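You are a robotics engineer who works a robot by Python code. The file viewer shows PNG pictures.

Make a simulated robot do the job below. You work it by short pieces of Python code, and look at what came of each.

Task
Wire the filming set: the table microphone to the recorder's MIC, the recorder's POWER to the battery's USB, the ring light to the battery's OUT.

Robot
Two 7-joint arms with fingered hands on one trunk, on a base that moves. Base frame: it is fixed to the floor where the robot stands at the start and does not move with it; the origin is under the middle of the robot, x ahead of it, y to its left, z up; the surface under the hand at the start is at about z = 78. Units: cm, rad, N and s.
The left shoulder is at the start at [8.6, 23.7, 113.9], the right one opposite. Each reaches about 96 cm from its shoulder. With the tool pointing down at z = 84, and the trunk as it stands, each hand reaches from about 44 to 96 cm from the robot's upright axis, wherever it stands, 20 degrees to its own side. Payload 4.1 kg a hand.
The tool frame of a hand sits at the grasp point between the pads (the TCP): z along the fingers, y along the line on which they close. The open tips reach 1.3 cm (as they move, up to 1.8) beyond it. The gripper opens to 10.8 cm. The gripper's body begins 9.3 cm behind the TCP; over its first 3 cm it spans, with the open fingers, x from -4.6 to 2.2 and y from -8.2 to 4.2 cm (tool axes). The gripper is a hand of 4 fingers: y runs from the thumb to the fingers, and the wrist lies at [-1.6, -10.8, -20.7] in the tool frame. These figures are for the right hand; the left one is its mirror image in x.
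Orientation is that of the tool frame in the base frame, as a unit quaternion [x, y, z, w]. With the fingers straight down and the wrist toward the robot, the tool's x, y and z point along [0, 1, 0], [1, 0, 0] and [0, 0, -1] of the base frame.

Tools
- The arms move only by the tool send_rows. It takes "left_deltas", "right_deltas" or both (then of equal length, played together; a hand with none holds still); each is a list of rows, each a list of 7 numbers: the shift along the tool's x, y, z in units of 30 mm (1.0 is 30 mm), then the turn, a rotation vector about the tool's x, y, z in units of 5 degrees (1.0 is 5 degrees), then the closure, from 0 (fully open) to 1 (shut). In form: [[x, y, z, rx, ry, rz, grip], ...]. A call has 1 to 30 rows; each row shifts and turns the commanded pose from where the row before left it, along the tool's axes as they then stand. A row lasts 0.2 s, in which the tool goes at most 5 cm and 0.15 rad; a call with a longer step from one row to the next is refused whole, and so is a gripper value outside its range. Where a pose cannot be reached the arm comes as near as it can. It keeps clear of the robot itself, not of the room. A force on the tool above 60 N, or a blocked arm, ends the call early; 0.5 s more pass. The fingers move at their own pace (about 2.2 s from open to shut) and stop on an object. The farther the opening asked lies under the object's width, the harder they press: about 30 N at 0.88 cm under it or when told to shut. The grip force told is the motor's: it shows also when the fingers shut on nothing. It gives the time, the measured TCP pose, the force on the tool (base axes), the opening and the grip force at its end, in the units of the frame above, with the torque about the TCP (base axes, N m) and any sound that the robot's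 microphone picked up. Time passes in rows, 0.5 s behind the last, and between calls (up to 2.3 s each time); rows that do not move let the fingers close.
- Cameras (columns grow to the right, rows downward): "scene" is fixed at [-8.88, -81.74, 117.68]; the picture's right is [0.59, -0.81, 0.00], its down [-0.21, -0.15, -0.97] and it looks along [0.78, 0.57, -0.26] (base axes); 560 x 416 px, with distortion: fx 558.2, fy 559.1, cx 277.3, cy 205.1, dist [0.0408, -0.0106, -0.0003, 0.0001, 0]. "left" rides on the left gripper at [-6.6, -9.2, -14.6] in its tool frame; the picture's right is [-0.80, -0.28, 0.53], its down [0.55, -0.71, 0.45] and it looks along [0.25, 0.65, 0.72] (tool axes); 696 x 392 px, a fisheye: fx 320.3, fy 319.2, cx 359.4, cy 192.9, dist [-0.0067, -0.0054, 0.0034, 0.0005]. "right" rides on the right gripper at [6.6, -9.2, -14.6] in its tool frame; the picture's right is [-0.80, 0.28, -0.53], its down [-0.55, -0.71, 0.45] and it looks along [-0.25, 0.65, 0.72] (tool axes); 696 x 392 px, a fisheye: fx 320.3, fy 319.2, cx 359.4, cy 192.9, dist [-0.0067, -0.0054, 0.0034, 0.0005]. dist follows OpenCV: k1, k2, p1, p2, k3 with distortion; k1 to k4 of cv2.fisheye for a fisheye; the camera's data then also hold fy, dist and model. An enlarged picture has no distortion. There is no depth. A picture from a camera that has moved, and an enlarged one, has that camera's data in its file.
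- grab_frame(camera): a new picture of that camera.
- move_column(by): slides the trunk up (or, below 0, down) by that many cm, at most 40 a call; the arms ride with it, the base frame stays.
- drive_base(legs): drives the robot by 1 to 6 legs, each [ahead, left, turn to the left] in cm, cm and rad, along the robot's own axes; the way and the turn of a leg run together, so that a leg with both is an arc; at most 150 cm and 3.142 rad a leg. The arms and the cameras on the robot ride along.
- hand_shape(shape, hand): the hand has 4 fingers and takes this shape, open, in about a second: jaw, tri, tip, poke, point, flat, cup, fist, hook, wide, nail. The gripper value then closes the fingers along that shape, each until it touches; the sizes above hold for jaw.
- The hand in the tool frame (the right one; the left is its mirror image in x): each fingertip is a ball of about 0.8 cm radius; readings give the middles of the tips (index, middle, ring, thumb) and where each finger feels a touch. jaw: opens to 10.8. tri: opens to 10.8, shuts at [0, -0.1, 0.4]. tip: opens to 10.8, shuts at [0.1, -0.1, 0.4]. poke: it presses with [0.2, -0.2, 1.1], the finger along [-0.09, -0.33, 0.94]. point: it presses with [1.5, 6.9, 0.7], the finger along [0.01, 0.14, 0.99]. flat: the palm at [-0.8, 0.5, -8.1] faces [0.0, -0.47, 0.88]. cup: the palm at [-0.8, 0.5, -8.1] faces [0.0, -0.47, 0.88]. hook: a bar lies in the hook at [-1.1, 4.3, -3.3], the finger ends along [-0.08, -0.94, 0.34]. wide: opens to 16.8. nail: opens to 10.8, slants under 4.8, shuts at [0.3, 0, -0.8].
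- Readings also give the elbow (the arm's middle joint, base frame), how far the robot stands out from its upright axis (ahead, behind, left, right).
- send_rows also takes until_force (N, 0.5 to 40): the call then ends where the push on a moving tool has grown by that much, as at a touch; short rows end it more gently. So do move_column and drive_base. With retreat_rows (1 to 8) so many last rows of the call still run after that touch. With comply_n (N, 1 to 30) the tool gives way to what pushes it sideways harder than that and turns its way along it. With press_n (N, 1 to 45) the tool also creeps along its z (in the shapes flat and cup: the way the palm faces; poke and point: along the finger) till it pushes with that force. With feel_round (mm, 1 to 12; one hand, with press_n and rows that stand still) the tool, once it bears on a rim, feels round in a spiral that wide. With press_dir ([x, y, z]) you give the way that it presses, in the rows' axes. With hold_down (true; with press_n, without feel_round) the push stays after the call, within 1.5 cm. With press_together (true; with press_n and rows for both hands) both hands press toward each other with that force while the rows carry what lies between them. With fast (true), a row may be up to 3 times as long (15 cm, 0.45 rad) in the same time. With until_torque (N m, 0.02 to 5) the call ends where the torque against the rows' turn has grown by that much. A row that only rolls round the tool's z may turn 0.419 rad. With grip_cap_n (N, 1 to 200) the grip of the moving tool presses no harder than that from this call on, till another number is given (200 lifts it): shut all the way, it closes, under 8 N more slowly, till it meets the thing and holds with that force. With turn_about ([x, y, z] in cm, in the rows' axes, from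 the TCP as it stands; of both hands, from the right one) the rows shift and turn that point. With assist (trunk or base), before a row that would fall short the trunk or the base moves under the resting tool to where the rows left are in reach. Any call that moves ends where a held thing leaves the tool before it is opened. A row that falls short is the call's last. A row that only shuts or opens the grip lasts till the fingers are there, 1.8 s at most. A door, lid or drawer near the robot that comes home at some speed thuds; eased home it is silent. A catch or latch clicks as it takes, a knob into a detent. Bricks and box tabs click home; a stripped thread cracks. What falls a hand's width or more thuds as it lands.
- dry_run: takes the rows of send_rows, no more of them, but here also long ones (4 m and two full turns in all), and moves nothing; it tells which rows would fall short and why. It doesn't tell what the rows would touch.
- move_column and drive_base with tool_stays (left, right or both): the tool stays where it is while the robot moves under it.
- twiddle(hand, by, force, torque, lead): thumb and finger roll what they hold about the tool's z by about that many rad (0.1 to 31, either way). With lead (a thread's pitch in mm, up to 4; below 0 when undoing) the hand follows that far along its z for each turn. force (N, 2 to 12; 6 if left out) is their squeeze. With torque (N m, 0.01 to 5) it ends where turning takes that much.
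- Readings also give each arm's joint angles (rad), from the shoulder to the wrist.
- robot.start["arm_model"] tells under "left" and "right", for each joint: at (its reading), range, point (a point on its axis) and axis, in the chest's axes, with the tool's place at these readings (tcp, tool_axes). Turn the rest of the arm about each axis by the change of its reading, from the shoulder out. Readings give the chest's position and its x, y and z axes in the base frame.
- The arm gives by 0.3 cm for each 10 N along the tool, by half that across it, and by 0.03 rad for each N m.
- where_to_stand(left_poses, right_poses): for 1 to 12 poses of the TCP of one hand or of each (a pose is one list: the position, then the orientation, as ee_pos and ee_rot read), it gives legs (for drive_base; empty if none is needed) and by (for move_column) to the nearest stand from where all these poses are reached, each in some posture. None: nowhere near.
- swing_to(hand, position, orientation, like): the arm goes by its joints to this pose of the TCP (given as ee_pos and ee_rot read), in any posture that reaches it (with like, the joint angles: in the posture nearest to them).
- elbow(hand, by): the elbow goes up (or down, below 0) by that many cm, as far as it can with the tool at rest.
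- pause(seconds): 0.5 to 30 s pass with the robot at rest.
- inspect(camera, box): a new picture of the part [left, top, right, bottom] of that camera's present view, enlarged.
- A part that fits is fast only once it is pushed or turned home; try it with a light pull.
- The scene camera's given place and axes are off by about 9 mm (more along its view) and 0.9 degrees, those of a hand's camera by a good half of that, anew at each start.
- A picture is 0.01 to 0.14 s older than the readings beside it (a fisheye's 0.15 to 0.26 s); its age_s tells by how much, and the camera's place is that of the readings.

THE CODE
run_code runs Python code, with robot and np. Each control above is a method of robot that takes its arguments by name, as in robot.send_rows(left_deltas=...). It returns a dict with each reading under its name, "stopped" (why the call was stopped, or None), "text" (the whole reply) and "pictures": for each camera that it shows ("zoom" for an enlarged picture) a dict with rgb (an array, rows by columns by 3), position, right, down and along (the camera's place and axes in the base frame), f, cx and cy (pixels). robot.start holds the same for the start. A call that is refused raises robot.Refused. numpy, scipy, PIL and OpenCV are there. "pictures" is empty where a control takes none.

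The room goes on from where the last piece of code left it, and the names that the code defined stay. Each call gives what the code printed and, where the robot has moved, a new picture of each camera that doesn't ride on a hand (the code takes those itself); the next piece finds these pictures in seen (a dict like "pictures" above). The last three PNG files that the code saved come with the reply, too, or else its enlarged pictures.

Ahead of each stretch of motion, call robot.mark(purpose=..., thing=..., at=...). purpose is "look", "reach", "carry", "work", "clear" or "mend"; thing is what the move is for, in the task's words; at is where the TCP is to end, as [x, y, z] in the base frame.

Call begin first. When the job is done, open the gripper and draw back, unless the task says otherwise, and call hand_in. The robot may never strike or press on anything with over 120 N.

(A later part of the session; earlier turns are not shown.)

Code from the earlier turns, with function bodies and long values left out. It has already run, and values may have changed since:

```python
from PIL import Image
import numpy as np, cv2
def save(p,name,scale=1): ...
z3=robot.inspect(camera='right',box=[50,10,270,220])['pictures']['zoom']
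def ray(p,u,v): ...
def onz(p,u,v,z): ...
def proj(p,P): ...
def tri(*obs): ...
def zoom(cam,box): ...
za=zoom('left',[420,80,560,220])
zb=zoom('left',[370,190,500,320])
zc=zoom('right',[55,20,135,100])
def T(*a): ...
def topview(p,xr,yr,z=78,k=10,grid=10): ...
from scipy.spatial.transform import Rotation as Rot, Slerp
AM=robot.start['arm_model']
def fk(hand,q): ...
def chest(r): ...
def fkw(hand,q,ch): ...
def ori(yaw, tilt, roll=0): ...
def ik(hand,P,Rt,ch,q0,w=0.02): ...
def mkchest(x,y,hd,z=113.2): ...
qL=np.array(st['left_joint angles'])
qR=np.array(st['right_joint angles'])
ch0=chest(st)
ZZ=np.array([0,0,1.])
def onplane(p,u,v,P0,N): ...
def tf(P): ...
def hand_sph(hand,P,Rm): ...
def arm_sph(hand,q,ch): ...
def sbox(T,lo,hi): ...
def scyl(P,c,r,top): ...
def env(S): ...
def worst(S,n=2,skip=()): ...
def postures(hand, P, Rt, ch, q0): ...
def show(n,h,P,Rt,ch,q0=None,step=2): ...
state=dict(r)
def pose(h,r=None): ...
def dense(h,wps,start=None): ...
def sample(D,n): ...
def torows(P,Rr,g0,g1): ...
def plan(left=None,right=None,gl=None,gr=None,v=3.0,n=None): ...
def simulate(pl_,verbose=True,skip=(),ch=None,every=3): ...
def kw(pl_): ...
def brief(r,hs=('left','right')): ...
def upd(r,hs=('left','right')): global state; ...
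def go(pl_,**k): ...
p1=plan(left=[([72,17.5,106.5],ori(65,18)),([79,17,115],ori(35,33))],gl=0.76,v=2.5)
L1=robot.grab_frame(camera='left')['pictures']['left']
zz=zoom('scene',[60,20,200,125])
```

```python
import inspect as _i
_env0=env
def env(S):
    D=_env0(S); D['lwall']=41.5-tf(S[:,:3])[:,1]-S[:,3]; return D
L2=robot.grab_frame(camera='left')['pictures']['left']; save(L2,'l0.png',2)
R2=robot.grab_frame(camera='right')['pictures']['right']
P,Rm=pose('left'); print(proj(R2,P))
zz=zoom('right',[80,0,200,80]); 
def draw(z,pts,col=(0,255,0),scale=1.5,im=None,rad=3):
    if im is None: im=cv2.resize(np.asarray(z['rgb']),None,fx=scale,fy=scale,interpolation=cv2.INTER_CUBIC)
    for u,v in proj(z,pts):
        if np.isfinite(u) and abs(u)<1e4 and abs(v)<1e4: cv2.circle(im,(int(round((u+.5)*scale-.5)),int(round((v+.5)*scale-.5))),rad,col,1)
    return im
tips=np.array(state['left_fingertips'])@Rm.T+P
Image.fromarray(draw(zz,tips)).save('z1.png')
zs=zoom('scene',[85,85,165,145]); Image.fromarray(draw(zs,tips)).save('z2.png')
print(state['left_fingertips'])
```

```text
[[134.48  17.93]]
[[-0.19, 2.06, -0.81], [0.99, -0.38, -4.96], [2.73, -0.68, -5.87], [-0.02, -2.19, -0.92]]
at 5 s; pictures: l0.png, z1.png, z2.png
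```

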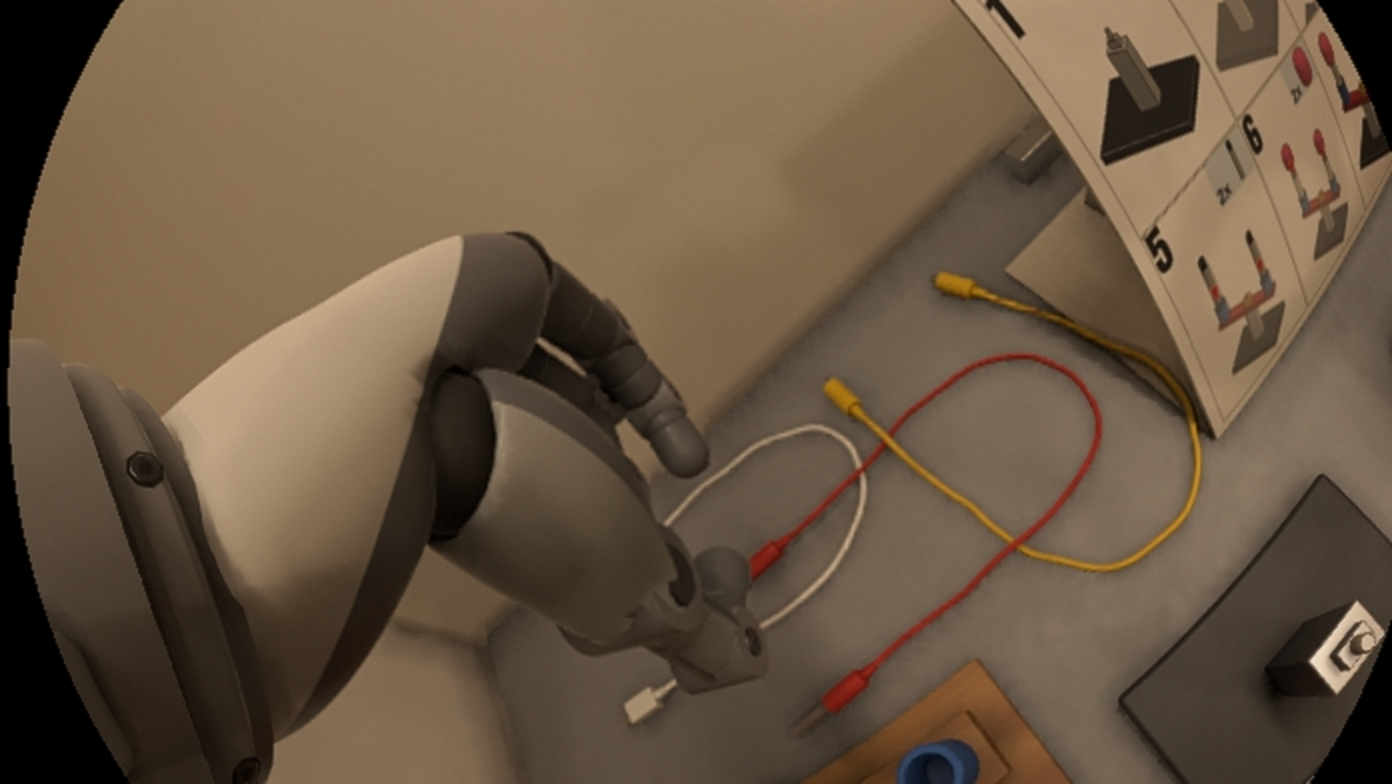

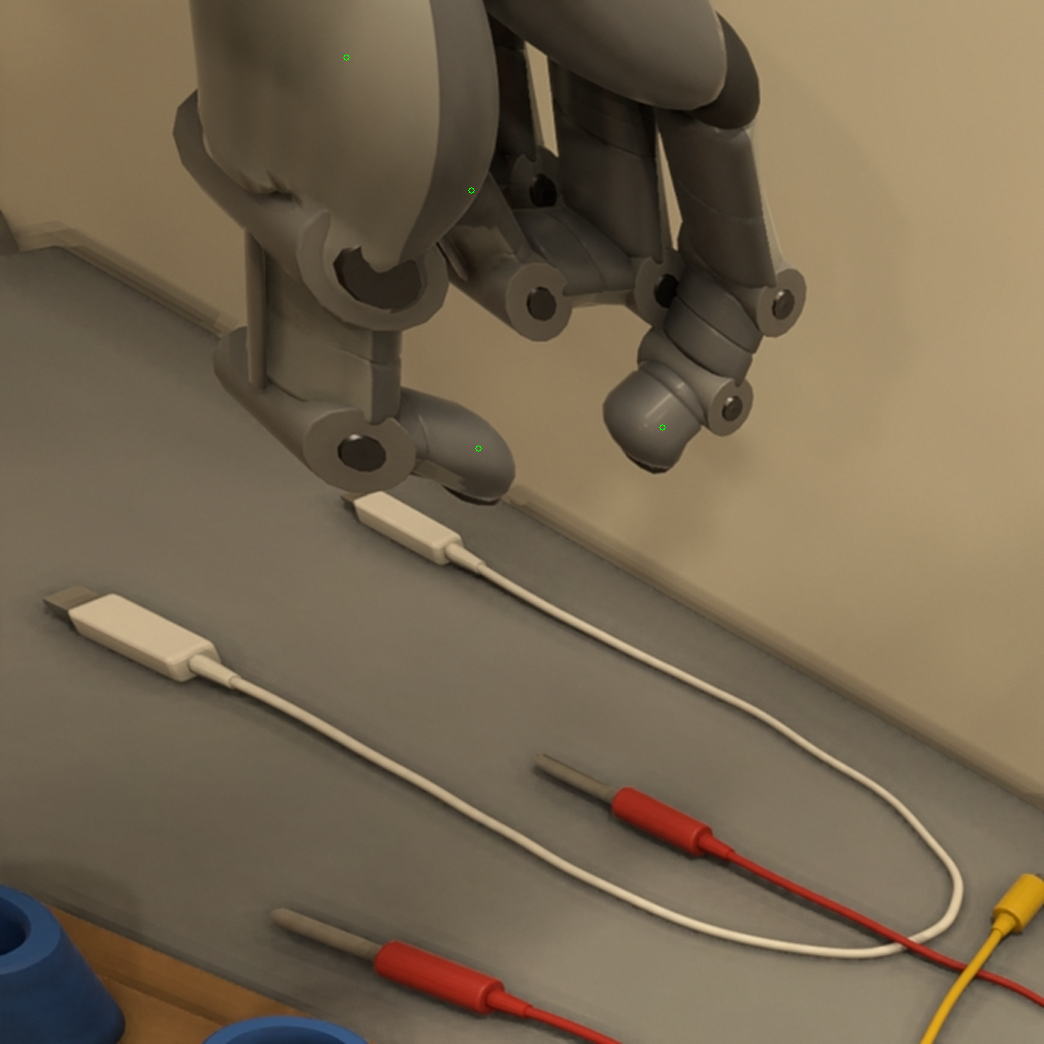

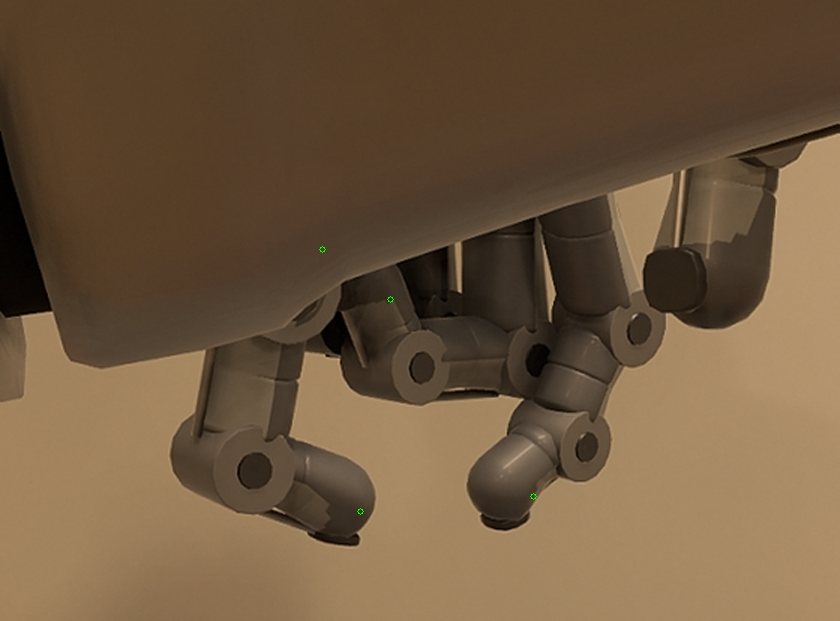

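```python
def cur_sph(h,q=None,ch=None):
    ch=chest(state) if ch is None else ch; q=np.array(state[h+'_joint angles']) if q is None else q
    p,Rm,_,_=fkw(h,q,ch); return np.r_[hand_sph(h,p,Rm),arm_sph(h,q,ch)]
def lr(S,S2): return round(float((np.linalg.norm(S[:,None,:3]-S2[None,:,:3],axis=2)-S[:,None,3]-S2[None,:,3]).min()),1)
def swings(h,P,Rt,other=None,q0=None,ch=None,step=1):
    ch=chest(state) if ch is None else ch; q0=np.array(state[h+'_joint angles']) if q0 is None else q0
    SO=cur_sph('left' if h=='right' else 'right') if other is None else other; out=[]
    for i,q in enumerate(postures(h,np.array(P,float),Rt,ch,q0)):
        out.append(q)
        if i%step: continue
        m=[];l=[]
        for t in np.linspace(0,1,15):
            S=cur_sph(h,q0+(q-q0)*t,ch); m.append(worst(S,1)[0]+(round(float(t),2),)); l.append(lr(S,SO))
        print(i,q,fkw(h,q,ch)[2][3].round(0),min(m[2:]),'end',m[-1][:3],'LR',min(l))
    return out
WL=(np.array([81,15,116.]),ori(30,33))
QL=swings('left',*WL)
```

```text
0 [ 2.48  0.82 -2.56  1.59  2.61 -0.28 -0.78] [ 36.  25. 146.] (2.8, 'card', 7, 0.79) end (7.3, 'wall', 7) LR 6.0
1 [ 2.46  0.87 -2.51  1.63  2.4  -0.28 -0.61] [ 36.  27. 146.] (2.6, 'card', 7, 0.79) end (7.3, 'wall', 7) LR 6.7
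2 [ 2.42  0.92 -2.44  1.66  2.18 -0.3  -0.44] [ 36.  29. 145.] (2.5, 'card', 7, 0.71) end (7.3, 'wall', 7) LR 7.8
3 [ 2.36  0.99 -2.34  1.69  1.97 -0.36 -0.3 ] [ 36.  31. 143.] (2.3, 'card', 7, 0.71) end (7.3, 'wall', 7) LR 9.4
4 [ 2.27  1.06 -2.2   1.7   1.8  -0.45 -0.2 ] [ 37.  34. 141.] (2.9, 'card', 7, 0.64) end (6.1, 'lwall', 22) LR 10.6
5 [ 2.15  1.12 -2.    1.71  1.68 -0.57 -0.16] [ 37.  37. 138.] (3.7, 'card', 0, 0.57) end (3.8, 'lwall', 22) LR 12.2
6 [ 2.01  1.15 -1.79  1.72  1.58 -0.69 -0.15] [ 38.  38. 135.] (2.1, 'lwall', 22, 1.0) end (2.1, 'lwall', 22) LR 13.6
7 [ 1.87  1.16 -1.57  1.72  1.51 -0.81 -0.15] [ 39.  40. 131.] (1.0, 'lwall', 22, 1.0) end (1.0, 'lwall', 22) LR 14.8
8 [ 1.72  1.15 -1.36  1.71  1.44 -0.93 -0.17] [ 40.  40. 128.] (0.4, 'lwall', 22, 1.0) end (0.4, 'lwall', 22) LR 16.1
9 [ 1.58  1.11 -1.14  1.71  1.36 -1.05 -0.19] [ 42.  41. 124.] (0.5, 'lwall', 22, 1.0) end (0.5, 'lwall', 22) LR 17.1
10 [ 1.45  1.05 -0.93  1.7   1.29 -1.18 -0.23] [ 43.  40. 121.] (1.2, 'lwall', 22, 1.0) end (1.2, 'lwall', 22) LR 17.9
11 [ 1.35  0.96 -0.73  1.69  1.2  -1.32 -0.28] [ 45.  39. 117.] (2.8, 'lwall', 22, 1.0) end (2.8, 'lwall', 22) LR 18.3
12 [ 1.27  0.85 -0.54  1.68  1.1  -1.46 -0.34] [ 46.  36. 113.] (5.3, 'lwall', 22, 1.0) end (5.3, 'lwall', 22) LR 18.3
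13 [ 1.22  0.72 -0.37  1.66  0.98 -1.6  -0.42] [ 48.  33. 110.] (5.9, 'balls', 22, 0.14) end (7.3, 'wall', 7) LR 18.3
14 [ 1.19  0.58 -0.21  1.64  0.84 -1.72 -0.52] [ 49.  29. 107.] (5.5, 'balls', 22, 0.14) end (7.3, 'wall', 7) LR 18.3
15 [ 1.19  0.44 -0.07  1.62  0.69 -1.83 -0.64] [ 50.  25. 105.] (5.2, 'balls', 22, 0.14) end (7.3, 'wall', 7) LR 18.3
16 [ 1.21  0.31  0.07  1.59  0.52 -1.9  -0.77] [ 50.  20. 105.] (5.1, 'balls', 22, 0.14) end (7.3, 'wall', 7) LR 18.3
17 [ 1.25  0.19  0.22  1.56  0.35 -1.95 -0.91] [ 50.  16. 105.] (5.0, 'balls', 22, 0.14) end (7.3, 'wall', 7) LR 18.3
18 [ 1.3   0.08  0.36  1.52  0.17 -1.97 -1.05] [ 50.  12. 106.] (5.0, 'balls', 22, 0.14) end (7.3, 'wall', 7) LR 18.3
19 [ 1.37 -0.01  0.52  1.49 -0.   -1.97 -1.19] [ 50.   8. 107.] (5.2, 'balls', 22, 0.14) end (7.3, 'wall', 7) LR 16.2
20 [ 1.45 -0.09  0.68  1.45 -0.18 -1.95 -1.33] [ 49.   5. 109.] (5.4, 'balls', 22, 0.14) end (7.3, 'wall', 7) LR 12.4
21 [ 1.55 -0.15  0.86  1.42 -0.34 -1.9  -1.45] [ 49.   2. 112.] (5.8, 'balls', 22, 0.14) end (7.3, 'wall', 7) LR 8.7
22 [ 1.65 -0.2   1.05  1.4  -0.5  -1.84 -1.56] [ 48.  -0. 115.] (6.1, 'tube1', 22, 0.14) end (7.3, 'wall', 7) LR 5.1
23 [ 1.76 -0.22  1.24  1.37 -0.64 -1.77 -1.66] [ 47.  -2. 118.] (6.2, 'tube1', 22, 0.14) end (7.3, 'wall', 7) LR 1.7
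24 [ 1.87 -0.23  1.45  1.35 -0.78 -1.68 -1.75] [ 46.  -3. 121.] (6.2, 'wall', 7, 0.86) end (7.3, 'wall', 7) LR -1.2
25 [ 1.99 -0.22  1.65  1.33 -0.92 -1.59 -1.83] [ 45.  -4. 125.] (6.0, 'wall', 7, 0.86) end (7.3, 'wall', 7) LR -2.9
26 [ 2.1  -0.19  1.86  1.31 -1.05 -1.48 -1.89] [ 44.  -4. 128.] (5.8, 'wall', 7, 0.86) end (7.3, 'wall', 7) LR -3.1
27 [ 2.2  -0.14  2.07  1.3  -1.19 -1.37 -1.94] [ 43.  -3. 131.] (3.8, 'lwall', 15, 0.57) end (7.3, 'wall', 7) LR -1.3
28 [ 2.29 -0.07  2.27  1.28 -1.33 -1.25 -1.98] [ 42.  -2. 135.] (0.4, 'lwall', 15, 0.57) end (7.3, 'wall', 7) LR 1.8
29 [ 2.37  0.02  2.46  1.28 -1.47 -1.12 -2.  ] [ 40.   0. 138.] (-3.7, 'lwall', 8, 0.57) end (7.3, 'wall', 7) LR 5.5
30 [ 2.41  0.06  2.56  1.27 -1.55 -1.05 -2.01] [ 40.   1. 140.] (-6.4, 'lwall', 7, 0.5) end (7.3, 'wall', 7) LR 7.5
at 5 s; pictures: none, as the robot has not moved
```

```python
def quat(Rm): return [float(x) for x in Rot.from_matrix(Rm).as_quat()]
def swing(h,P,Rm,q):
    r=upd(robot.swing_to(hand=h,position=[float(x) for x in P],orientation=quat(Rm),like=[float(x) for x in q]),(h,))
    p,R_=pose(h); print('  err',(p-P).round(2),np.degrees((Rot.from_matrix(R_@Rm.T)).as_rotvec()).round(2)); return r
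robot.mark(purpose='reach',thing='ring light lead (its end lies over the microphone lead)',at=[81,15,116])
swing('left',*WL,QL[12])
L3=robot.grab_frame(camera='left')['pictures']['left']; save(L3,'l0.png',2)
WR=(np.array([66.9,20.8,90.]),ori(105,14))
QR=swings('right',*WR)
```

```text
t 7.5 stopped None base [4.08, -6.7, -0.004] chest z 113.21 out [80.4, 28.9, 54.5, 51.8]
left pos [81.02, 15.0, 116.02] rot [0.927, 0.246, 0.273, -0.074] F [-0.5, 0.2, -0.1] T [0.0, -0.01, -0.01] w 2.64 gf 0.0 
   tips [-0.19, 2.06, -0.81] [-0.02, -2.19, -0.92] elb [43.81, 39.47, 118.51] q [1.386, 1.002, -0.799, 1.709, 1.237, -1.274, -0.25]
  >> stops so far: 1
  err [0.02 0.   0.02] [ 0.07  0.2  -0.23]
0 [ 2.25 -0.09 -2.56  1.21 -0.22  0.15 -2.47] [ 41.  -8. 131.] (1.4, 'cup1', 0, 0.86) end (6.1, 'cup1', 9) LR 7.7
1 [ 2.24 -0.08 -2.53  1.18 -0.36  0.18 -2.37] [ 42.  -9. 131.] (1.6, 'cup1', 0, 0.86) end (6.1, 'cup1', 9) LR 7.7
2 [ 2.21 -0.06 -2.46  1.14 -0.58  0.23 -2.2 ] [ 42. -10. 130.] (2.1, 'cup1', 0, 0.86) end (6.1, 'cup1', 9) LR 7.7
3 [ 2.17 -0.03 -2.37  1.1  -0.81  0.3  -2.05] [ 43. -11. 130.] (3.0, 'cup1', 0, 0.79) end (6.1, 'cup1', 9) LR 7.7
4 [ 2.12  0.01 -2.26  1.08 -1.03  0.38 -1.94] [ 45. -12. 129.] (4.2, 'cup1', 0, 0.79) end (6.1, 'cup1', 9) LR 7.7
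5 [ 2.05  0.05 -2.12  1.06 -1.25  0.48 -1.86] [ 46. -14. 127.] (4.6, 'ring', 7, 0.14) end (6.1, 'cup1', 9) LR 7.7
6 [ 1.97  0.09 -1.96  1.05 -1.45  0.59 -1.82] [ 47. -15. 126.] (4.6, 'ring', 7, 0.14) end (6.1, 'cup1', 9) LR 7.3
7 [ 1.88  0.11 -1.78  1.05 -1.63  0.71 -1.81] [ 49. -17. 123.] (4.5, 'ring', 7, 0.14) end (6.1, 'cup1', 9) LR 6.7
8 [ 1.77  0.13 -1.6   1.06 -1.8   0.83 -1.84] [ 50. -19. 120.] (4.1, 'ring', 22, 0.86) end (4.8, 'ring', 22) LR 6.4
9 [ 1.66  0.13 -1.42  1.07 -1.97  0.95 -1.88] [ 50. -20. 116.] (1.4, 'ring', 22, 0.93) end (1.7, 'ring', 22) LR 6.2
10 [ 1.55  0.12 -1.23  1.08 -2.13  1.06 -1.95] [ 50. -21. 113.] (-0.9, 'ring', 22, 0.93) end (-0.7, 'ring', 22) LR 6.0
11 [ 1.44  0.08 -1.05  1.1  -2.28  1.17 -2.03] [ 50. -21. 109.] (-1.8, 'ring', 22, 0.86) end (-1.4, 'ring', 22) LR 6.0
12 [ 1.34  0.03 -0.87  1.12 -2.44  1.27 -2.12] [ 49. -20. 105.] (-2.0, 'ring', 23, 0.79) end (-0.4, 'ring', 22) LR 6.0
13 [ 1.24 -0.04 -0.7   1.15 -2.61  1.35 -2.23] [ 47. -19. 102.] (-1.7, 'ring', 23, 0.71) end (0.8, 'ring', 22) LR 6.0
14 [ 1.15 -0.13 -0.53  1.17 -2.77  1.42 -2.35] [ 45. -17.  98.] (-1.5, 'ring', 24, 0.64) end (2.6, 'ring', 22) LR 6.0
15 [ 1.11 -0.17 -0.46  1.19 -2.85  1.44 -2.41] [ 44. -16.  97.] (-1.6, 'ring', 24, 0.64) end (3.9, 'ring', 22) LR 6.0
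at 8 s; pictures: scene, l0.png
```

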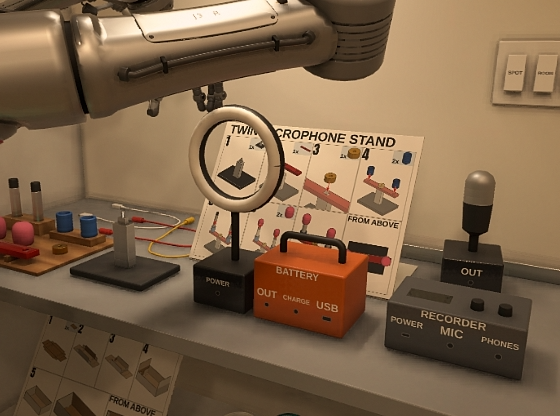

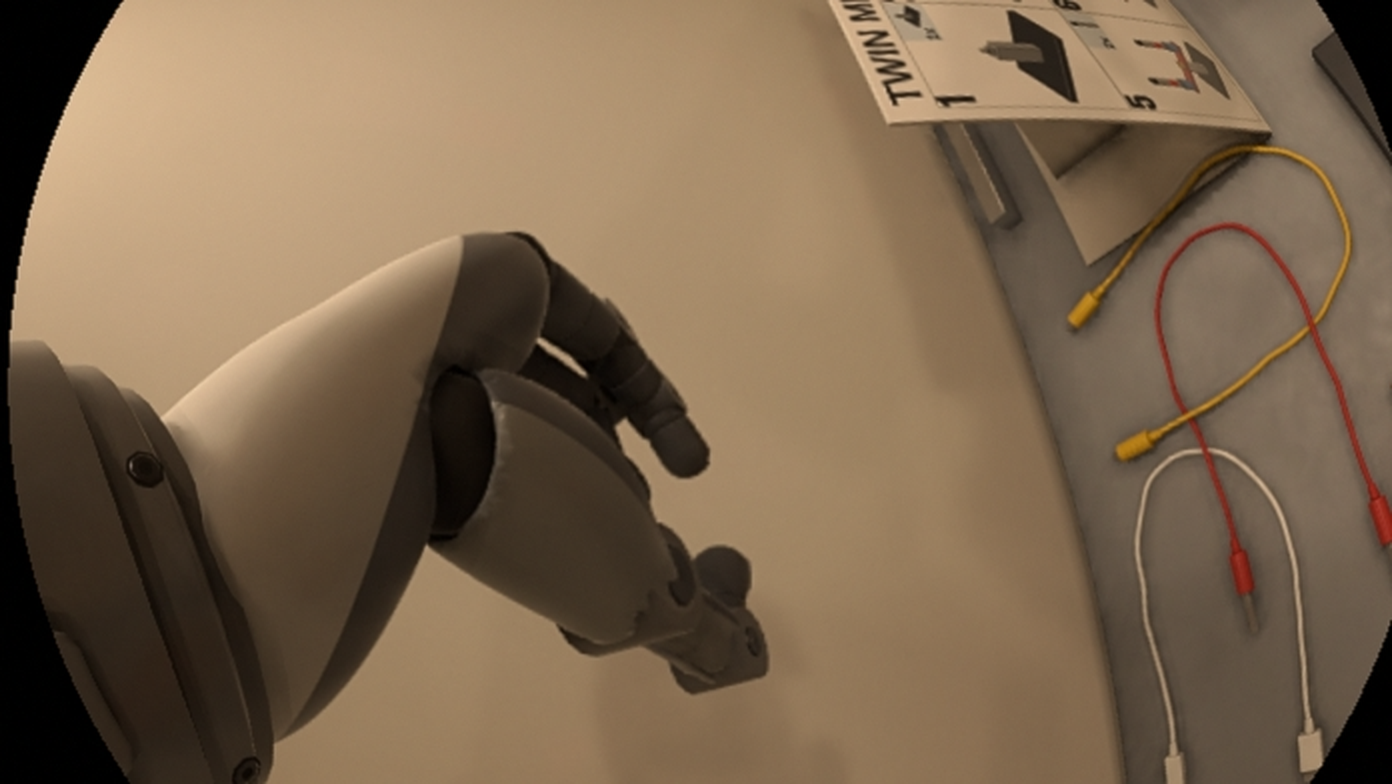

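```python
def nullvec(h,q,ch):
    p,Rm,pts,axs=fkw(h,q,ch); J=np.r_[np.cross(axs,p-pts).T,axs.T*20]; return np.linalg.svd(J)[2][-1]
RG=np.array(AM['left']['range']); MID=RG.mean(1); HALF=(RG[:,1]-RG[:,0])/2
for h,q in [('right',qR),('right',[1.515, 0.963, -0.77, 2.126, -1.833, 1.866, -1.78]),('left',state['left_joint angles']),('left',qL)]:
    q=np.array(q); v=nullvec(h,q,ch0); v=v*np.sign(v[2]); x=(q-MID)/HALF
    print(h,v,[round(float(v@g/np.linalg.norm(g)),3) for g in (x/HALF,x,q-MID,x**3/HALF,x**5/HALF)])
def ikp(h,P,Rt,ch,q0,it=40):
    q,e=ik(h,np.array(P,float),Rt,ch,q0,w=0.2)
    if e>0.1: return q,e
    for i in range(it):
        v=nullvec(h,q,ch); g=v@((q-MID)/HALF**2)
        if abs(g)<0.002: break
        q2,e2=ik(h,np.array(P,float),Rt,ch,q-np.clip(3*g,-.25,.25)*v,w=0.2)
        if e2>0.1 or np.linalg.norm(q2-q)<2e-3: break
        q=q2
    return q,e
for (x,y,hd,z) in [(4,-6.7,0,113.2),(4,-6.7,0,119),(4,-6.7,0,123),(7,-6,0,123),(7,-6,0,127)]:
    ch=mkchest(x,y,hd,z); print('##',x,y,hd,z)
    for n,h,P,Rt,q0 in [('redN','right',[66.9,21.1,78.5],ori(105,14),QR[8]),('pre','right',*WR,QR[8]),('wait','right',[62,-6,105],ori(100,14),QR[8]),('y1','left',[85.3,12.6,78.5],ori(12,35),QL[11]),('put','left',[69.5,22,78.5],ori(100,35),QL[11]),('redF','left',[77.5,22.8,78.5],ori(102,40),QL[11])]:
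        q,e=ikp(h,P,Rt,ch,q0); print(n,round(e,1),q,fkw(h,q,ch)[2][3].round(0),worst(arm_sph(h,q,ch)))
```

```text
right [-0.42 -0.31  0.65 -0.   -0.23  0.47 -0.14] [0.211, 0.247, 0.249, 0.444, 0.493]
right [-0.41 -0.32  0.61 -0.   -0.25  0.52 -0.16] [0.265, 0.302, 0.299, 0.466, 0.517]
left [-0.35 -0.32  0.67 -0.04 -0.3  -0.47 -0.17] [-0.024, -0.11, -0.204, 0.294, 0.413]
left [-0.09 -0.51  0.37 -0.08 -0.47 -0.34 -0.49] [0.179, 0.13, 0.018, 0.281, 0.318]
## 4 -6.7 0 113.2
redN 0.0 [ 1.57  0.02 -1.61  0.93 -2.    0.75 -1.82] [ 49. -17. 111.] [(0.3, 'ring', 4), (5.8, 'post', 8)]
pre 0.0 [ 1.75  0.14 -1.58  1.06 -1.82  0.84 -1.85] [ 50. -19. 120.] [(4.5, 'ring', 4), (15.3, 'post', 8)]
wait 0.0 [ 1.7   0.91 -1.3   1.83 -1.8   1.13 -1.83] [ 46. -47. 126.] [(9.9, 'ring', 8), (26.0, 'ringpole', 8)]
y1 0.0 [ 0.93  0.75 -0.98  1.4   1.14 -0.65 -0.8 ] [42. 36. 99.] [(2.0, 'tube1', 6), (4.6, 'lwall', 4)]
put 0.0 [ 0.56  0.37 -0.59  1.66 -0.24 -1.79  0.51] [35. 27. 84.] [(-1.5, 'balls', 6), (-1.2, 'table', 4)]
redF 0.0 [ 0.76  0.35 -0.66  1.28 -0.18 -1.67  0.56] [41. 25. 89.] [(-1.8, 'balls', 4), (2.0, 'cup1', 7)]
## 4 -6.7 0 119
redN 0.0 [ 1.46 -0.04 -1.61  0.82 -2.07  0.7  -1.85] [ 48. -16. 113.] [(2.1, 'ring', 4), (6.0, 'post', 8)]
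pre 0.0 [ 1.66  0.09 -1.6   1.02 -1.91  0.8  -1.82] [ 50. -18. 121.] [(6.2, 'ring', 4), (15.7, 'post', 8)]
wait 0.0 [ 1.63  0.88 -1.34  1.87 -1.92  1.08 -1.76] [ 47. -47. 129.] [(10.4, 'ring', 8), (26.6, 'ringpole', 8)]
y1 0.0 [ 0.89  0.68 -1.01  1.3   1.14 -0.57 -0.88] [ 42.  35. 103.] [(4.0, 'tube1', 7), (6.2, 'lwall', 4)]
put 0.0 [ 0.51  0.37 -0.64  1.56 -0.26 -1.68  0.59] [33. 27. 89.] [(1.2, 'balls', 6), (3.3, 'table', 4)]
redF 0.0 [ 0.72  0.33 -0.72  1.17 -0.2  -1.56  0.64] [40. 24. 94.] [(2.4, 'balls', 4), (3.9, 'cup1', 7)]
## 4 -6.7 0 123
redN 0.0 [ 1.37 -0.09 -1.6   0.72 -2.12  0.65 -1.9 ] [ 46. -15. 113.] [(3.8, 'ring', 4), (6.2, 'post', 8)]
pre 0.0 [ 1.6   0.05 -1.61  0.97 -1.98  0.77 -1.81] [ 49. -18. 122.] [(7.3, 'ring', 4), (15.9, 'post', 8)]
wait 0.0 [ 1.58  0.86 -1.38  1.88 -2.01  1.05 -1.71] [ 47. -47. 131.] [(10.7, 'ring', 8), (26.9, 'ringpole', 8)]
y1 0.0 [ 0.85  0.62 -0.99  1.2   1.17 -0.53 -0.98] [ 42.  33. 105.] [(5.0, 'tube1', 7), (7.9, 'lwall', 4)]
put 0.0 [ 0.49  0.35 -0.67  1.47 -0.28 -1.59  0.65] [32. 27. 92.] [(3.3, 'balls', 6), (5.5, 'cup1', 8)]
redF 0.0 [ 0.71  0.31 -0.76  1.07 -0.2  -1.47  0.71] [39. 23. 97.] [(5.3, 'cup1', 7), (5.7, 'balls', 4)]
## 7 -6 0 123
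redN 0.0 [ 1.39 -0.04 -1.63  0.91 -2.23  0.72 -1.71] [ 50. -16. 114.] [(0.9, 'ring', 4), (6.4, 'post', 8)]
pre 0.0 [ 1.62  0.09 -1.62  1.12 -2.06  0.81 -1.66] [ 53. -18. 124.] [(6.7, 'ring', 4), (16.2, 'post', 8)]
wait 0.0 [ 1.56  0.88 -1.35  1.99 -2.04  1.1  -1.64] [ 50. -47. 131.] [(10.5, 'ring', 8), (26.8, 'ringpole', 8)]
y1 0.0 [ 0.86  0.71 -1.15  1.35  1.01 -0.44 -0.7 ] [ 44.  37. 106.] [(4.7, 'lwall', 4), (4.9, 'tube1', 7)]
put 0.0 [ 0.42  0.34 -0.66  1.57 -0.34 -1.64  0.63] [33. 27. 91.] [(2.3, 'balls', 6), (5.2, 'cup1', 8)]
redF 0.0 [ 0.63  0.31 -0.72  1.2  -0.27 -1.54  0.68] [40. 25. 95.] [(3.5, 'balls', 4), (4.4, 'cup1', 7)]
## 7 -6 0 127
redN 0.0 [ 1.31 -0.09 -1.61  0.79 -2.28  0.67 -1.76] [ 49. -15. 115.] [(2.7, 'ring', 4), (6.6, 'post', 8)]
pre 0.0 [ 1.54  0.05 -1.63  1.07 -2.13  0.78 -1.66] [ 52. -18. 124.] [(7.8, 'ring', 4), (16.4, 'post', 8)]
wait 0.0 [ 1.5   0.85 -1.38  1.99 -2.14  1.08 -1.61] [ 50. -47. 133.] [(10.7, 'ring', 8), (27.1, 'ringpole', 8)]
y1 0.0 [ 0.83  0.65 -1.16  1.25  1.06 -0.38 -0.79] [ 44.  35. 108.] [(6.0, 'tube1', 7), (6.4, 'lwall', 4)]
put 0.0 [ 0.4   0.33 -0.69  1.47 -0.35 -1.55  0.69] [32. 27. 94.] [(4.5, 'balls', 6), (5.9, 'cup1', 8)]
redF 0.0 [ 0.63  0.29 -0.77  1.09 -0.27 -1.46  0.76] [40. 24. 99.] [(5.9, 'cup1', 7), (7.0, 'balls', 4)]
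at 8 s; pictures: none, as the robot has not moved
```

```python
robot.mark(purpose='reach',thing='microphone lead, first plug',at=[66.9,20.8,89])
upd(robot.move_column(by=9),())
upd(robot.hand_shape(shape='tip',hand='right'),('right',))
print(state['right_fingertips'])
R3=robot.grab_frame(camera='right')['pictures']['right']; save(R3,'r0.png',2)
WR=(np.array([67.0,20.8,88.]),ori(105,14))
p2=plan(right=[([61,0,110],ori(97,6)),([66,16,96],ori(103,12)),WR],gr=.76,v=3)
simulate(p2); print(robot.dry_run(**kw(p2))['text'])
QR=swings('right',*WR)
```

```text
t 9.2 stopped None base [4.08, -6.7, -0.004] chest z 122.21 out [80.4, 28.9, 54.6, 51.8]
  >> stops so far: 1
t 10.1 stopped None base [4.08, -6.7, -0.004] chest z 122.2 out [80.4, 28.9, 54.6, 51.7]
right pos [53.22, -17.44, 119.13] rot [0.708, 0.707, -0.001, -0.001] F [0.3, 0.1, 0.4] T [0.04, -0.02, -0.02] w 10.38 gf 0.0 
   tips [0.04, 5.72, 0.54] [-0.78, -6.14, 0.23] elb [44.69, -50.89, 131.13] q [1.515, 0.963, -0.771, 2.128, -1.833, 1.864, -1.778]
  >> stops so far: 1
[[0.04, 5.72, 0.54], [-1.0, -0.35, -4.62], [-2.69, -0.79, -5.5], [-0.78, -6.14, 0.23]]
0  r [ 53. -17. 119.] e0.0 elb[ 45. -51. 131.] [(10.1, 'ring', 0), (26.6, 'ringpole', 0)] LR 28.0
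3  r [ 56. -12. 117.] e0.0 elb[ 47. -47. 129.] [(10.7, 'ring', 3), (24.3, 'card', 0)] LR 23.0
6  r [ 59.  -5. 113.] e0.0 elb[ 50. -41. 126.] [(12.3, 'ring', 6), (18.7, 'card', 0)] LR 17.2
9  r [ 62.   2. 108.] e0.0 elb[ 51. -36. 123.] [(9.6, 'ring', 22), (14.5, 'card', 7)] LR 13.5
12  r [ 64.   9. 103.] e0.0 elb[ 51. -31. 120.] [(4.7, 'ring', 22), (13.4, 'card', 7)] LR 11.1
15  r [66. 15. 97.] e0.0 elb[ 50. -26. 116.] [(1.4, 'ring', 22), (13.0, 'cup1', 9)] LR 11.5
18  r [67. 20. 90.] e0.0 elb[ 49. -21. 113.] [(0.8, 'ring', 22), (6.2, 'cup1', 9)] LR 16.0
20  r [67. 21. 88.] e0.0 elb[ 48. -20. 112.] [(1.1, 'ring', 22), (4.3, 'cup1', 9)] LR 18.0
q end {'right': array([ 1.29,  0.01, -1.11,  1.  , -2.41,  1.02, -2.04])}
every row is in reach
right fingertips at the last pose, as now bent (base frame): [[72.5, 22.3, 87.6], [67.2, 18.6, 92.3], [67.3, 16.7, 92.8], [61.3, 18.5, 87.7]]
0 [ 2.01 -0.19 -2.56  0.99 -0.75  0.17 -2.03] [ 44.  -8. 131.] (1.4, 'cup1', 0, 0.86) end (4.3, 'cup1', 9) LR 13.3
1 [ 1.99 -0.16 -2.49  0.96 -0.92  0.22 -1.92] [ 44.  -8. 130.] (2.1, 'cup1', 0, 0.79) end (4.3, 'cup1', 9) LR 12.9
2 [ 1.95 -0.13 -2.37  0.94 -1.14  0.29 -1.81] [ 45. -10. 130.] (3.4, 'cup1', 0, 0.79) end (4.3, 'cup1', 9) LR 12.3
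3 [ 1.89 -0.08 -2.23  0.93 -1.36  0.39 -1.75] [ 46. -11. 129.] (3.9, 'cup1', 9, 0.93) end (4.3, 'cup1', 9) LR 11.8
4 [ 1.81 -0.04 -2.06  0.93 -1.57  0.49 -1.73] [ 47. -13. 127.] (4.3, 'cup1', 9, 1.0) end (4.3, 'cup1', 9) LR 11.3
5 [ 1.72  0.   -1.88  0.93 -1.75  0.6  -1.74] [ 48. -15. 125.] (4.3, 'cup1', 9, 1.0) end (4.3, 'cup1', 9) LR 10.9
6 [ 1.62  0.03 -1.69  0.94 -1.92  0.71 -1.79] [ 49. -17. 122.] (4.3, 'cup1', 9, 1.0) end (4.3, 'cup1', 9) LR 10.7
7 [ 1.52  0.04 -1.5   0.96 -2.09  0.82 -1.85] [ 49. -18. 119.] (4.1, 'ring', 22, 0.93) end (4.3, 'cup1', 9) LR 10.5
8 [ 1.41  0.04 -1.31  0.98 -2.24  0.92 -1.93] [ 49. -19. 115.] (1.8, 'ring', 22, 0.93) end (2.1, 'ring', 22) LR 10.2
9 [ 1.3   0.02 -1.13  1.   -2.4   1.01 -2.03] [ 48. -20. 112.] (0.6, 'ring', 22, 0.86) end (1.1, 'ring', 22) LR 10.0
10 [ 1.19 -0.02 -0.94  1.02 -2.55  1.09 -2.14] [ 47. -20. 108.] (0.3, 'ring', 23, 0.79) end (1.8, 'ring', 22) LR 10.0
11 [ 1.09 -0.08 -0.76  1.05 -2.7   1.16 -2.26] [ 45. -19. 105.] (-0.1, 'ring', 23, 0.79) end (3.3, 'ring', 23) LR 9.9
12 [ 1.   -0.15 -0.59  1.07 -2.85  1.21 -2.38] [ 42. -18. 102.] (0.1, 'ring', 23, 0.71) end (4.3, 'cup1', 9) LR 9.8
at 10 s; pictures: scene, r0.png
```

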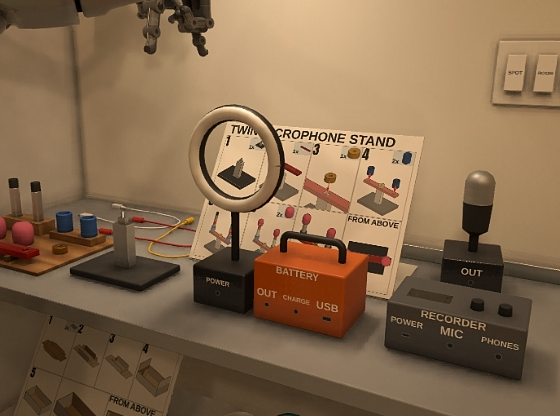

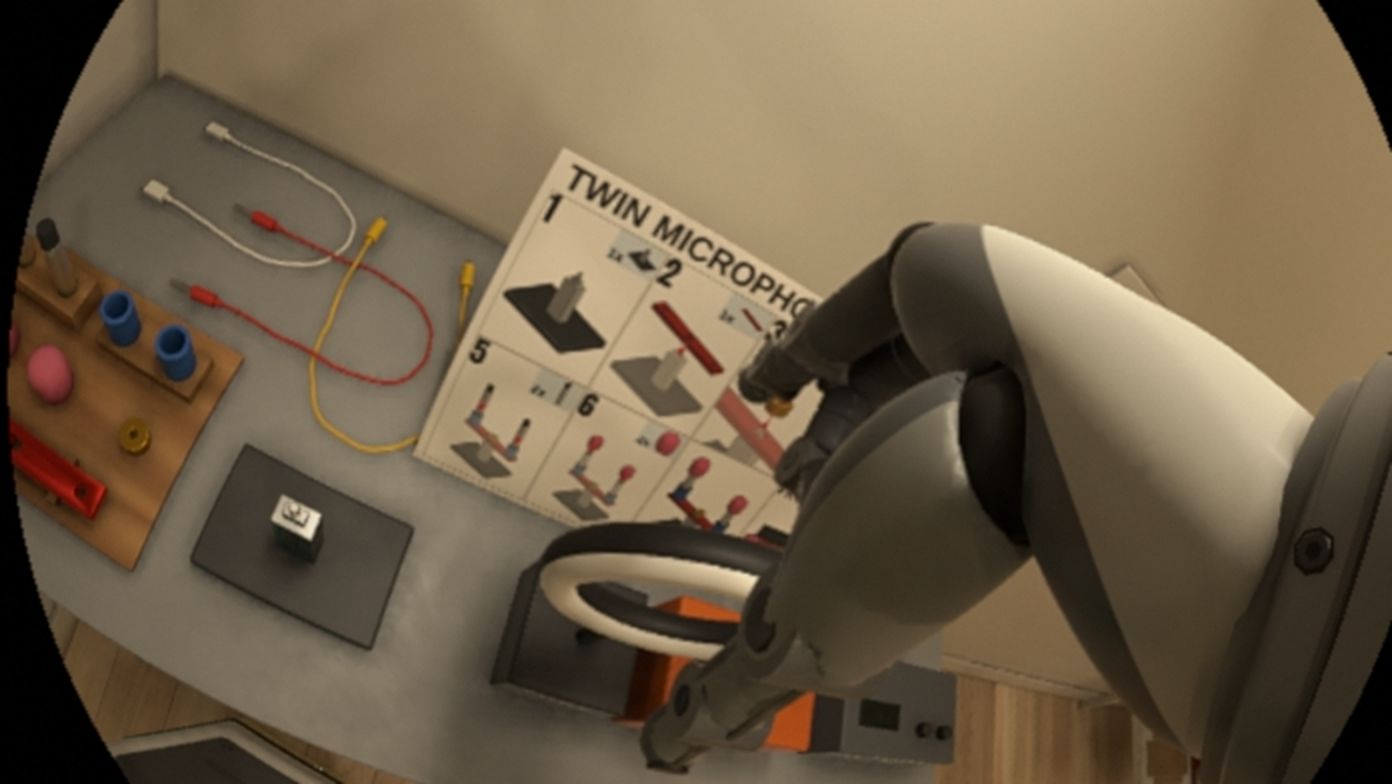

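```python
# free calibration pictures first
CAL=[]
def snap(cam,box):
    z=zoom(cam,box); z=dict(z); z['cam']=cam
    if cam!='scene': z['tool']=pose(cam)
    return z
def snapat(cam,P,half=25,full=None):
    full=robot.grab_frame(camera=cam)['pictures'][cam] if full is None else full
    u,v=proj(full,P)[0]; H,W=full['rgb'].shape[:2]
    u=np.clip(u,half,W-half); v=np.clip(v,half,H-half)
    return snap(cam,[u-half,v-half,u+half,v+half])
cS1=snap('scene',[70,190,210,260]); cR1=snap('right',[60,50,260,240]); cL1=snap('left',[520,60,696,392])
WR=(np.array([67.0,20.8,90.5]),ori(105,14))
swing('right',*WR,QR[5])
R4=robot.grab_frame(camera='right')['pictures']['right']; save(R4,'r0.png',2)
```

```text
t 12.5 stopped None base [4.08, -6.7, -0.004] chest z 122.03 out [80.5, 28.9, 54.7, 31.6]
right pos [67.06, 20.88, 90.38] rot [0.605, 0.787, 0.075, -0.099] F [0.0, -0.1, 0.1] T [0.0, 0.0, 0.0] w 10.37 gf 0.0 
   tips [0.04, 5.72, 0.54] [-0.78, -6.14, 0.23] elb [49.11, -15.85, 126.38] q [1.761, 0.04, -1.831, 0.997, -1.768, 0.642, -1.726]
  >> stops so far: 1
  err [ 0.06  0.08 -0.12] [ 0.23  0.16 -0.09]
at 13 s; pictures: scene, r0.png
```

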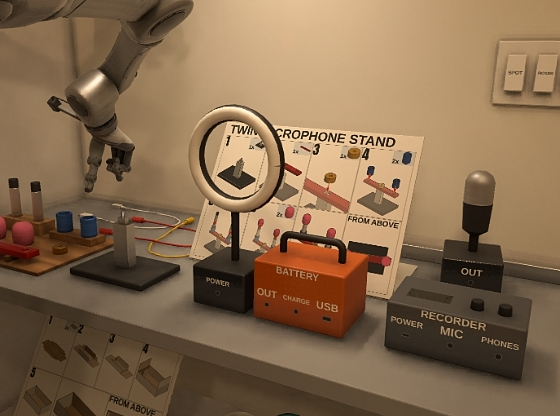

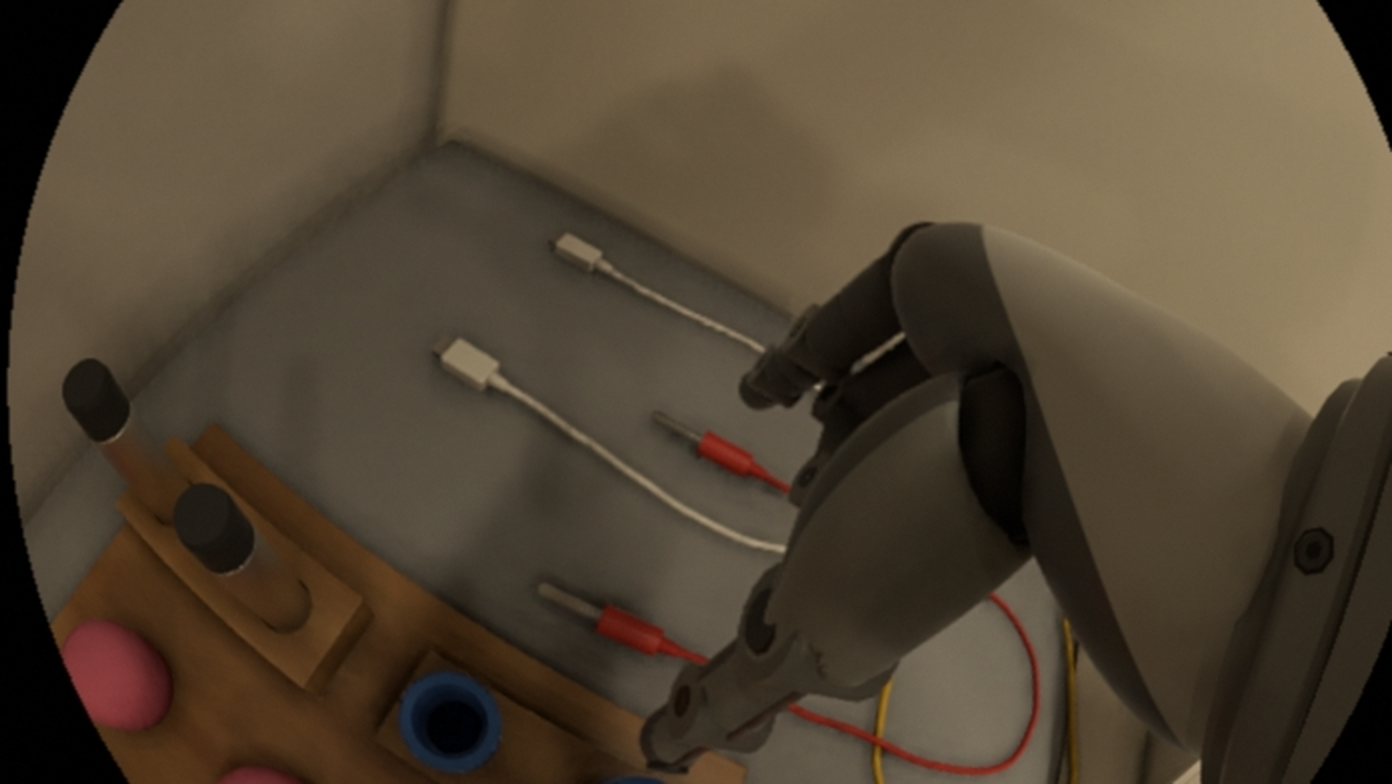

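```python
from scipy.optimize import minimize
cR2=snap('right',[200,100,420,340]); cS2=snap('scene',[40,80,160,200])
def frame_from_dir(d):
    d=np.array(d,float); d/=np.linalg.norm(d); l=np.cross(ZZ,d); l/=np.linalg.norm(l); return np.stack([d,l,np.cross(d,l)],1)
def circ(x,r,n=24):
    a=np.linspace(0,2*np.pi,n,endpoint=False); return np.c_[np.full(n,x),r*np.cos(a),r*np.sin(a)]
def parts(kind):
    rb={'red':0.70,'yel':0.65}[kind]
    return [np.r_[circ(1.4,rb-.07),circ(1.33,rb),circ(-1.33,rb),circ(-1.4,rb-.07)],np.r_[circ(-1.4,0.38),circ(-2.4,0.26)]]
def cmask(rgb,kind):
    a=np.asarray(rgb).astype(np.float32)+1; r_,g_,b_=a[...,0],a[...,1],a[...,2]
    if kind=='red': return np.clip((0.66-g_/r_)/0.3,0,1)*np.clip((r_-25)/20,0,1)*np.clip((b_/g_-0.45)/0.15,0,1)
    return np.clip((0.62-b_/g_)/0.35,0,1)*np.clip((g_/r_-0.45)/0.1,0,1)*np.clip((r_-30)/20,0,1)
def rend(z,PP,roi,sh=(0,0),ss=4):
    x0,y0,x1,y1=roi; im=np.zeros(((y1-y0)*ss,(x1-x0)*ss),np.uint8)
    for Q in PP:
        uv=(proj(z,Q)+sh-[x0,y0]+.5)*ss-.5
        cv2.fillConvexPoly(im,cv2.convexHull(np.round(uv*16).astype(np.int32)),255,shift=4)
    return cv2.resize(im,(x1-x0,y1-y0),interpolation=cv2.INTER_AREA).astype(np.float32)/255
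def fitshift(z,C,yaw,kind,search=1.6):
    Fm=frame_from_dir([np.cos(np.radians(yaw)),np.sin(np.radians(yaw)),0]); PP=[p@Fm.T+C for p in parts(kind)]
    uv=proj(z,np.vstack(PP)); H,W=z['rgb'].shape[:2]
    px=np.linalg.norm(proj(z,C+np.array(z['right'])*.5)[0]-proj(z,C)[0])*2; m=int(px*search)+3
    roi=[int(uv[:,0].min())-3,int(uv[:,1].min())-3,int(uv[:,0].max())+4,int(uv[:,1].max())+4]
    if roi[0]<0 or roi[1]<0 or roi[2]>W or roi[3]>H: return None
    T=rend(z,PP,roi); M=cv2.copyMakeBorder(cmask(z['rgb'],kind),m,m,m,m,cv2.BORDER_CONSTANT)
    sub=M[roi[1]:roi[3]+2*m,roi[0]:roi[2]+2*m]; cc=cv2.matchTemplate(sub,T,cv2.TM_CCOEFF_NORMED)
    j,i=np.unravel_index(cc.argmax(),cc.shape)
    if not(0<i<cc.shape[1]-1 and 0<j<cc.shape[0]-1): return None
    du=0.5*(cc[j,i-1]-cc[j,i+1])/(cc[j,i-1]-2*cc[j,i]+cc[j,i+1]); dv=0.5*(cc[j-1,i]-cc[j+1,i])/(cc[j-1,i]-2*cc[j,i]+cc[j+1,i])
    return proj(z,C)[0]+[i-m+du,j-m+dv],float(cc.max()),px
def tag(p,cam): p=dict(p); p['cam']=cam; return p
views=dict(za=tag(za,'left'),zb=tag(zb,'left'),L2=tag(L2,'left'),L3=tag(L3,'left'),cL1=cL1,zc=tag(zc,'right'),z3=tag(z3,'right'),zz=tag(zz,'right'),cR1=cR1,cR2=cR2,cS1=cS1)
PL=dict(redN=([66.7,21.1,78.7],105,'red'),redF=([77.4,22.9,78.7],102,'red'),y1=([85.2,12.6,78.65],12,'yel'),y2=([87.3,1.3,78.65],30,'yel'))
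OBS=[]
for vn,z in views.items():
    for n,(C,yaw,kind) in PL.items():
        o=fitshift(z,np.array(C),yaw,kind,2.5 if z['cam']=='scene' else 1.6)
        if o is not None:
            print(vn,n,o[0],round(o[1],2),round(o[2],1))
            if o[1]>0.8: OBS.append((z,n,o[0],1.0))
tipsR=np.array(state['right_fingertips'])@pose('right')[1].T+pose('right')[0]
Image.fromarray(draw(cS2,tipsR)).save('z1.png'); save(cS1,'z2.png',2)
cR3=snap('right',[300,150,440,392]); Image.fromarray(draw(cR3,tipsR)).save('z3.png')
```

```text
za y1 [113.36 378.01] 0.96 26.6
za y2 [356.89 159.55] 0.93 27.5
zb redN [426.15 479.61] 0.95 41.9
zb redF [192.22 171.12] 0.95 34.7
L2 redN [422.13 345.27] 0.94 8.2
L2 redF [381.91 279.11] 0.89 7.4
L2 y1 [420.94 198.08] 0.94 6.9
L2 y2 [478.28 142.8 ] 0.94 6.4
L3 redF [620.58 285.54] 0.95 4.7
L3 y1 [567.69 222.57] 0.95 5.0
L3 y2 [542.41 153.76] 0.93 5.0
cL1 redN [636.75 400.22] 0.93 6.2
cL1 redF [543.28 407.42] 0.94 4.7
cL1 y1 [489.19 366.42] 0.92 3.7
cL1 y2 [469.87 329.81] 0.91 3.3
zc redN [500.8  641.29] 0.96 20.9
z3 redN [313.56 558.02] 0.95 7.7
z3 redF [375.  515.3] 0.94 6.6
z3 y1 [473.3  537.69] 0.93 5.7
z3 y2 [537.59 572.63] 0.95 5.3
zz redN [293.53 651.89] 0.96 18.8
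zz redF [441.72 547.74] 0.96 16.2
cR1 redN [279.1  391.73] 0.96 12.3
cR1 redF [374.15 312.99] 0.95 10.8
cR1 y1 [533.63 340.57] 0.95 9.4
cR1 y2 [641.14 393.58] 0.92 8.8
cR2 redN [384.21 582.95] 0.95 29.7
cR2 redF [508.51 346.12] 0.94 23.5
cS1 redF [283.48 233.83] 1.0 16.4
cS1 y1 [476.01 189.96] 0.94 16.4
at 13 s; pictures: z1.png, z2.png, z3.png
```

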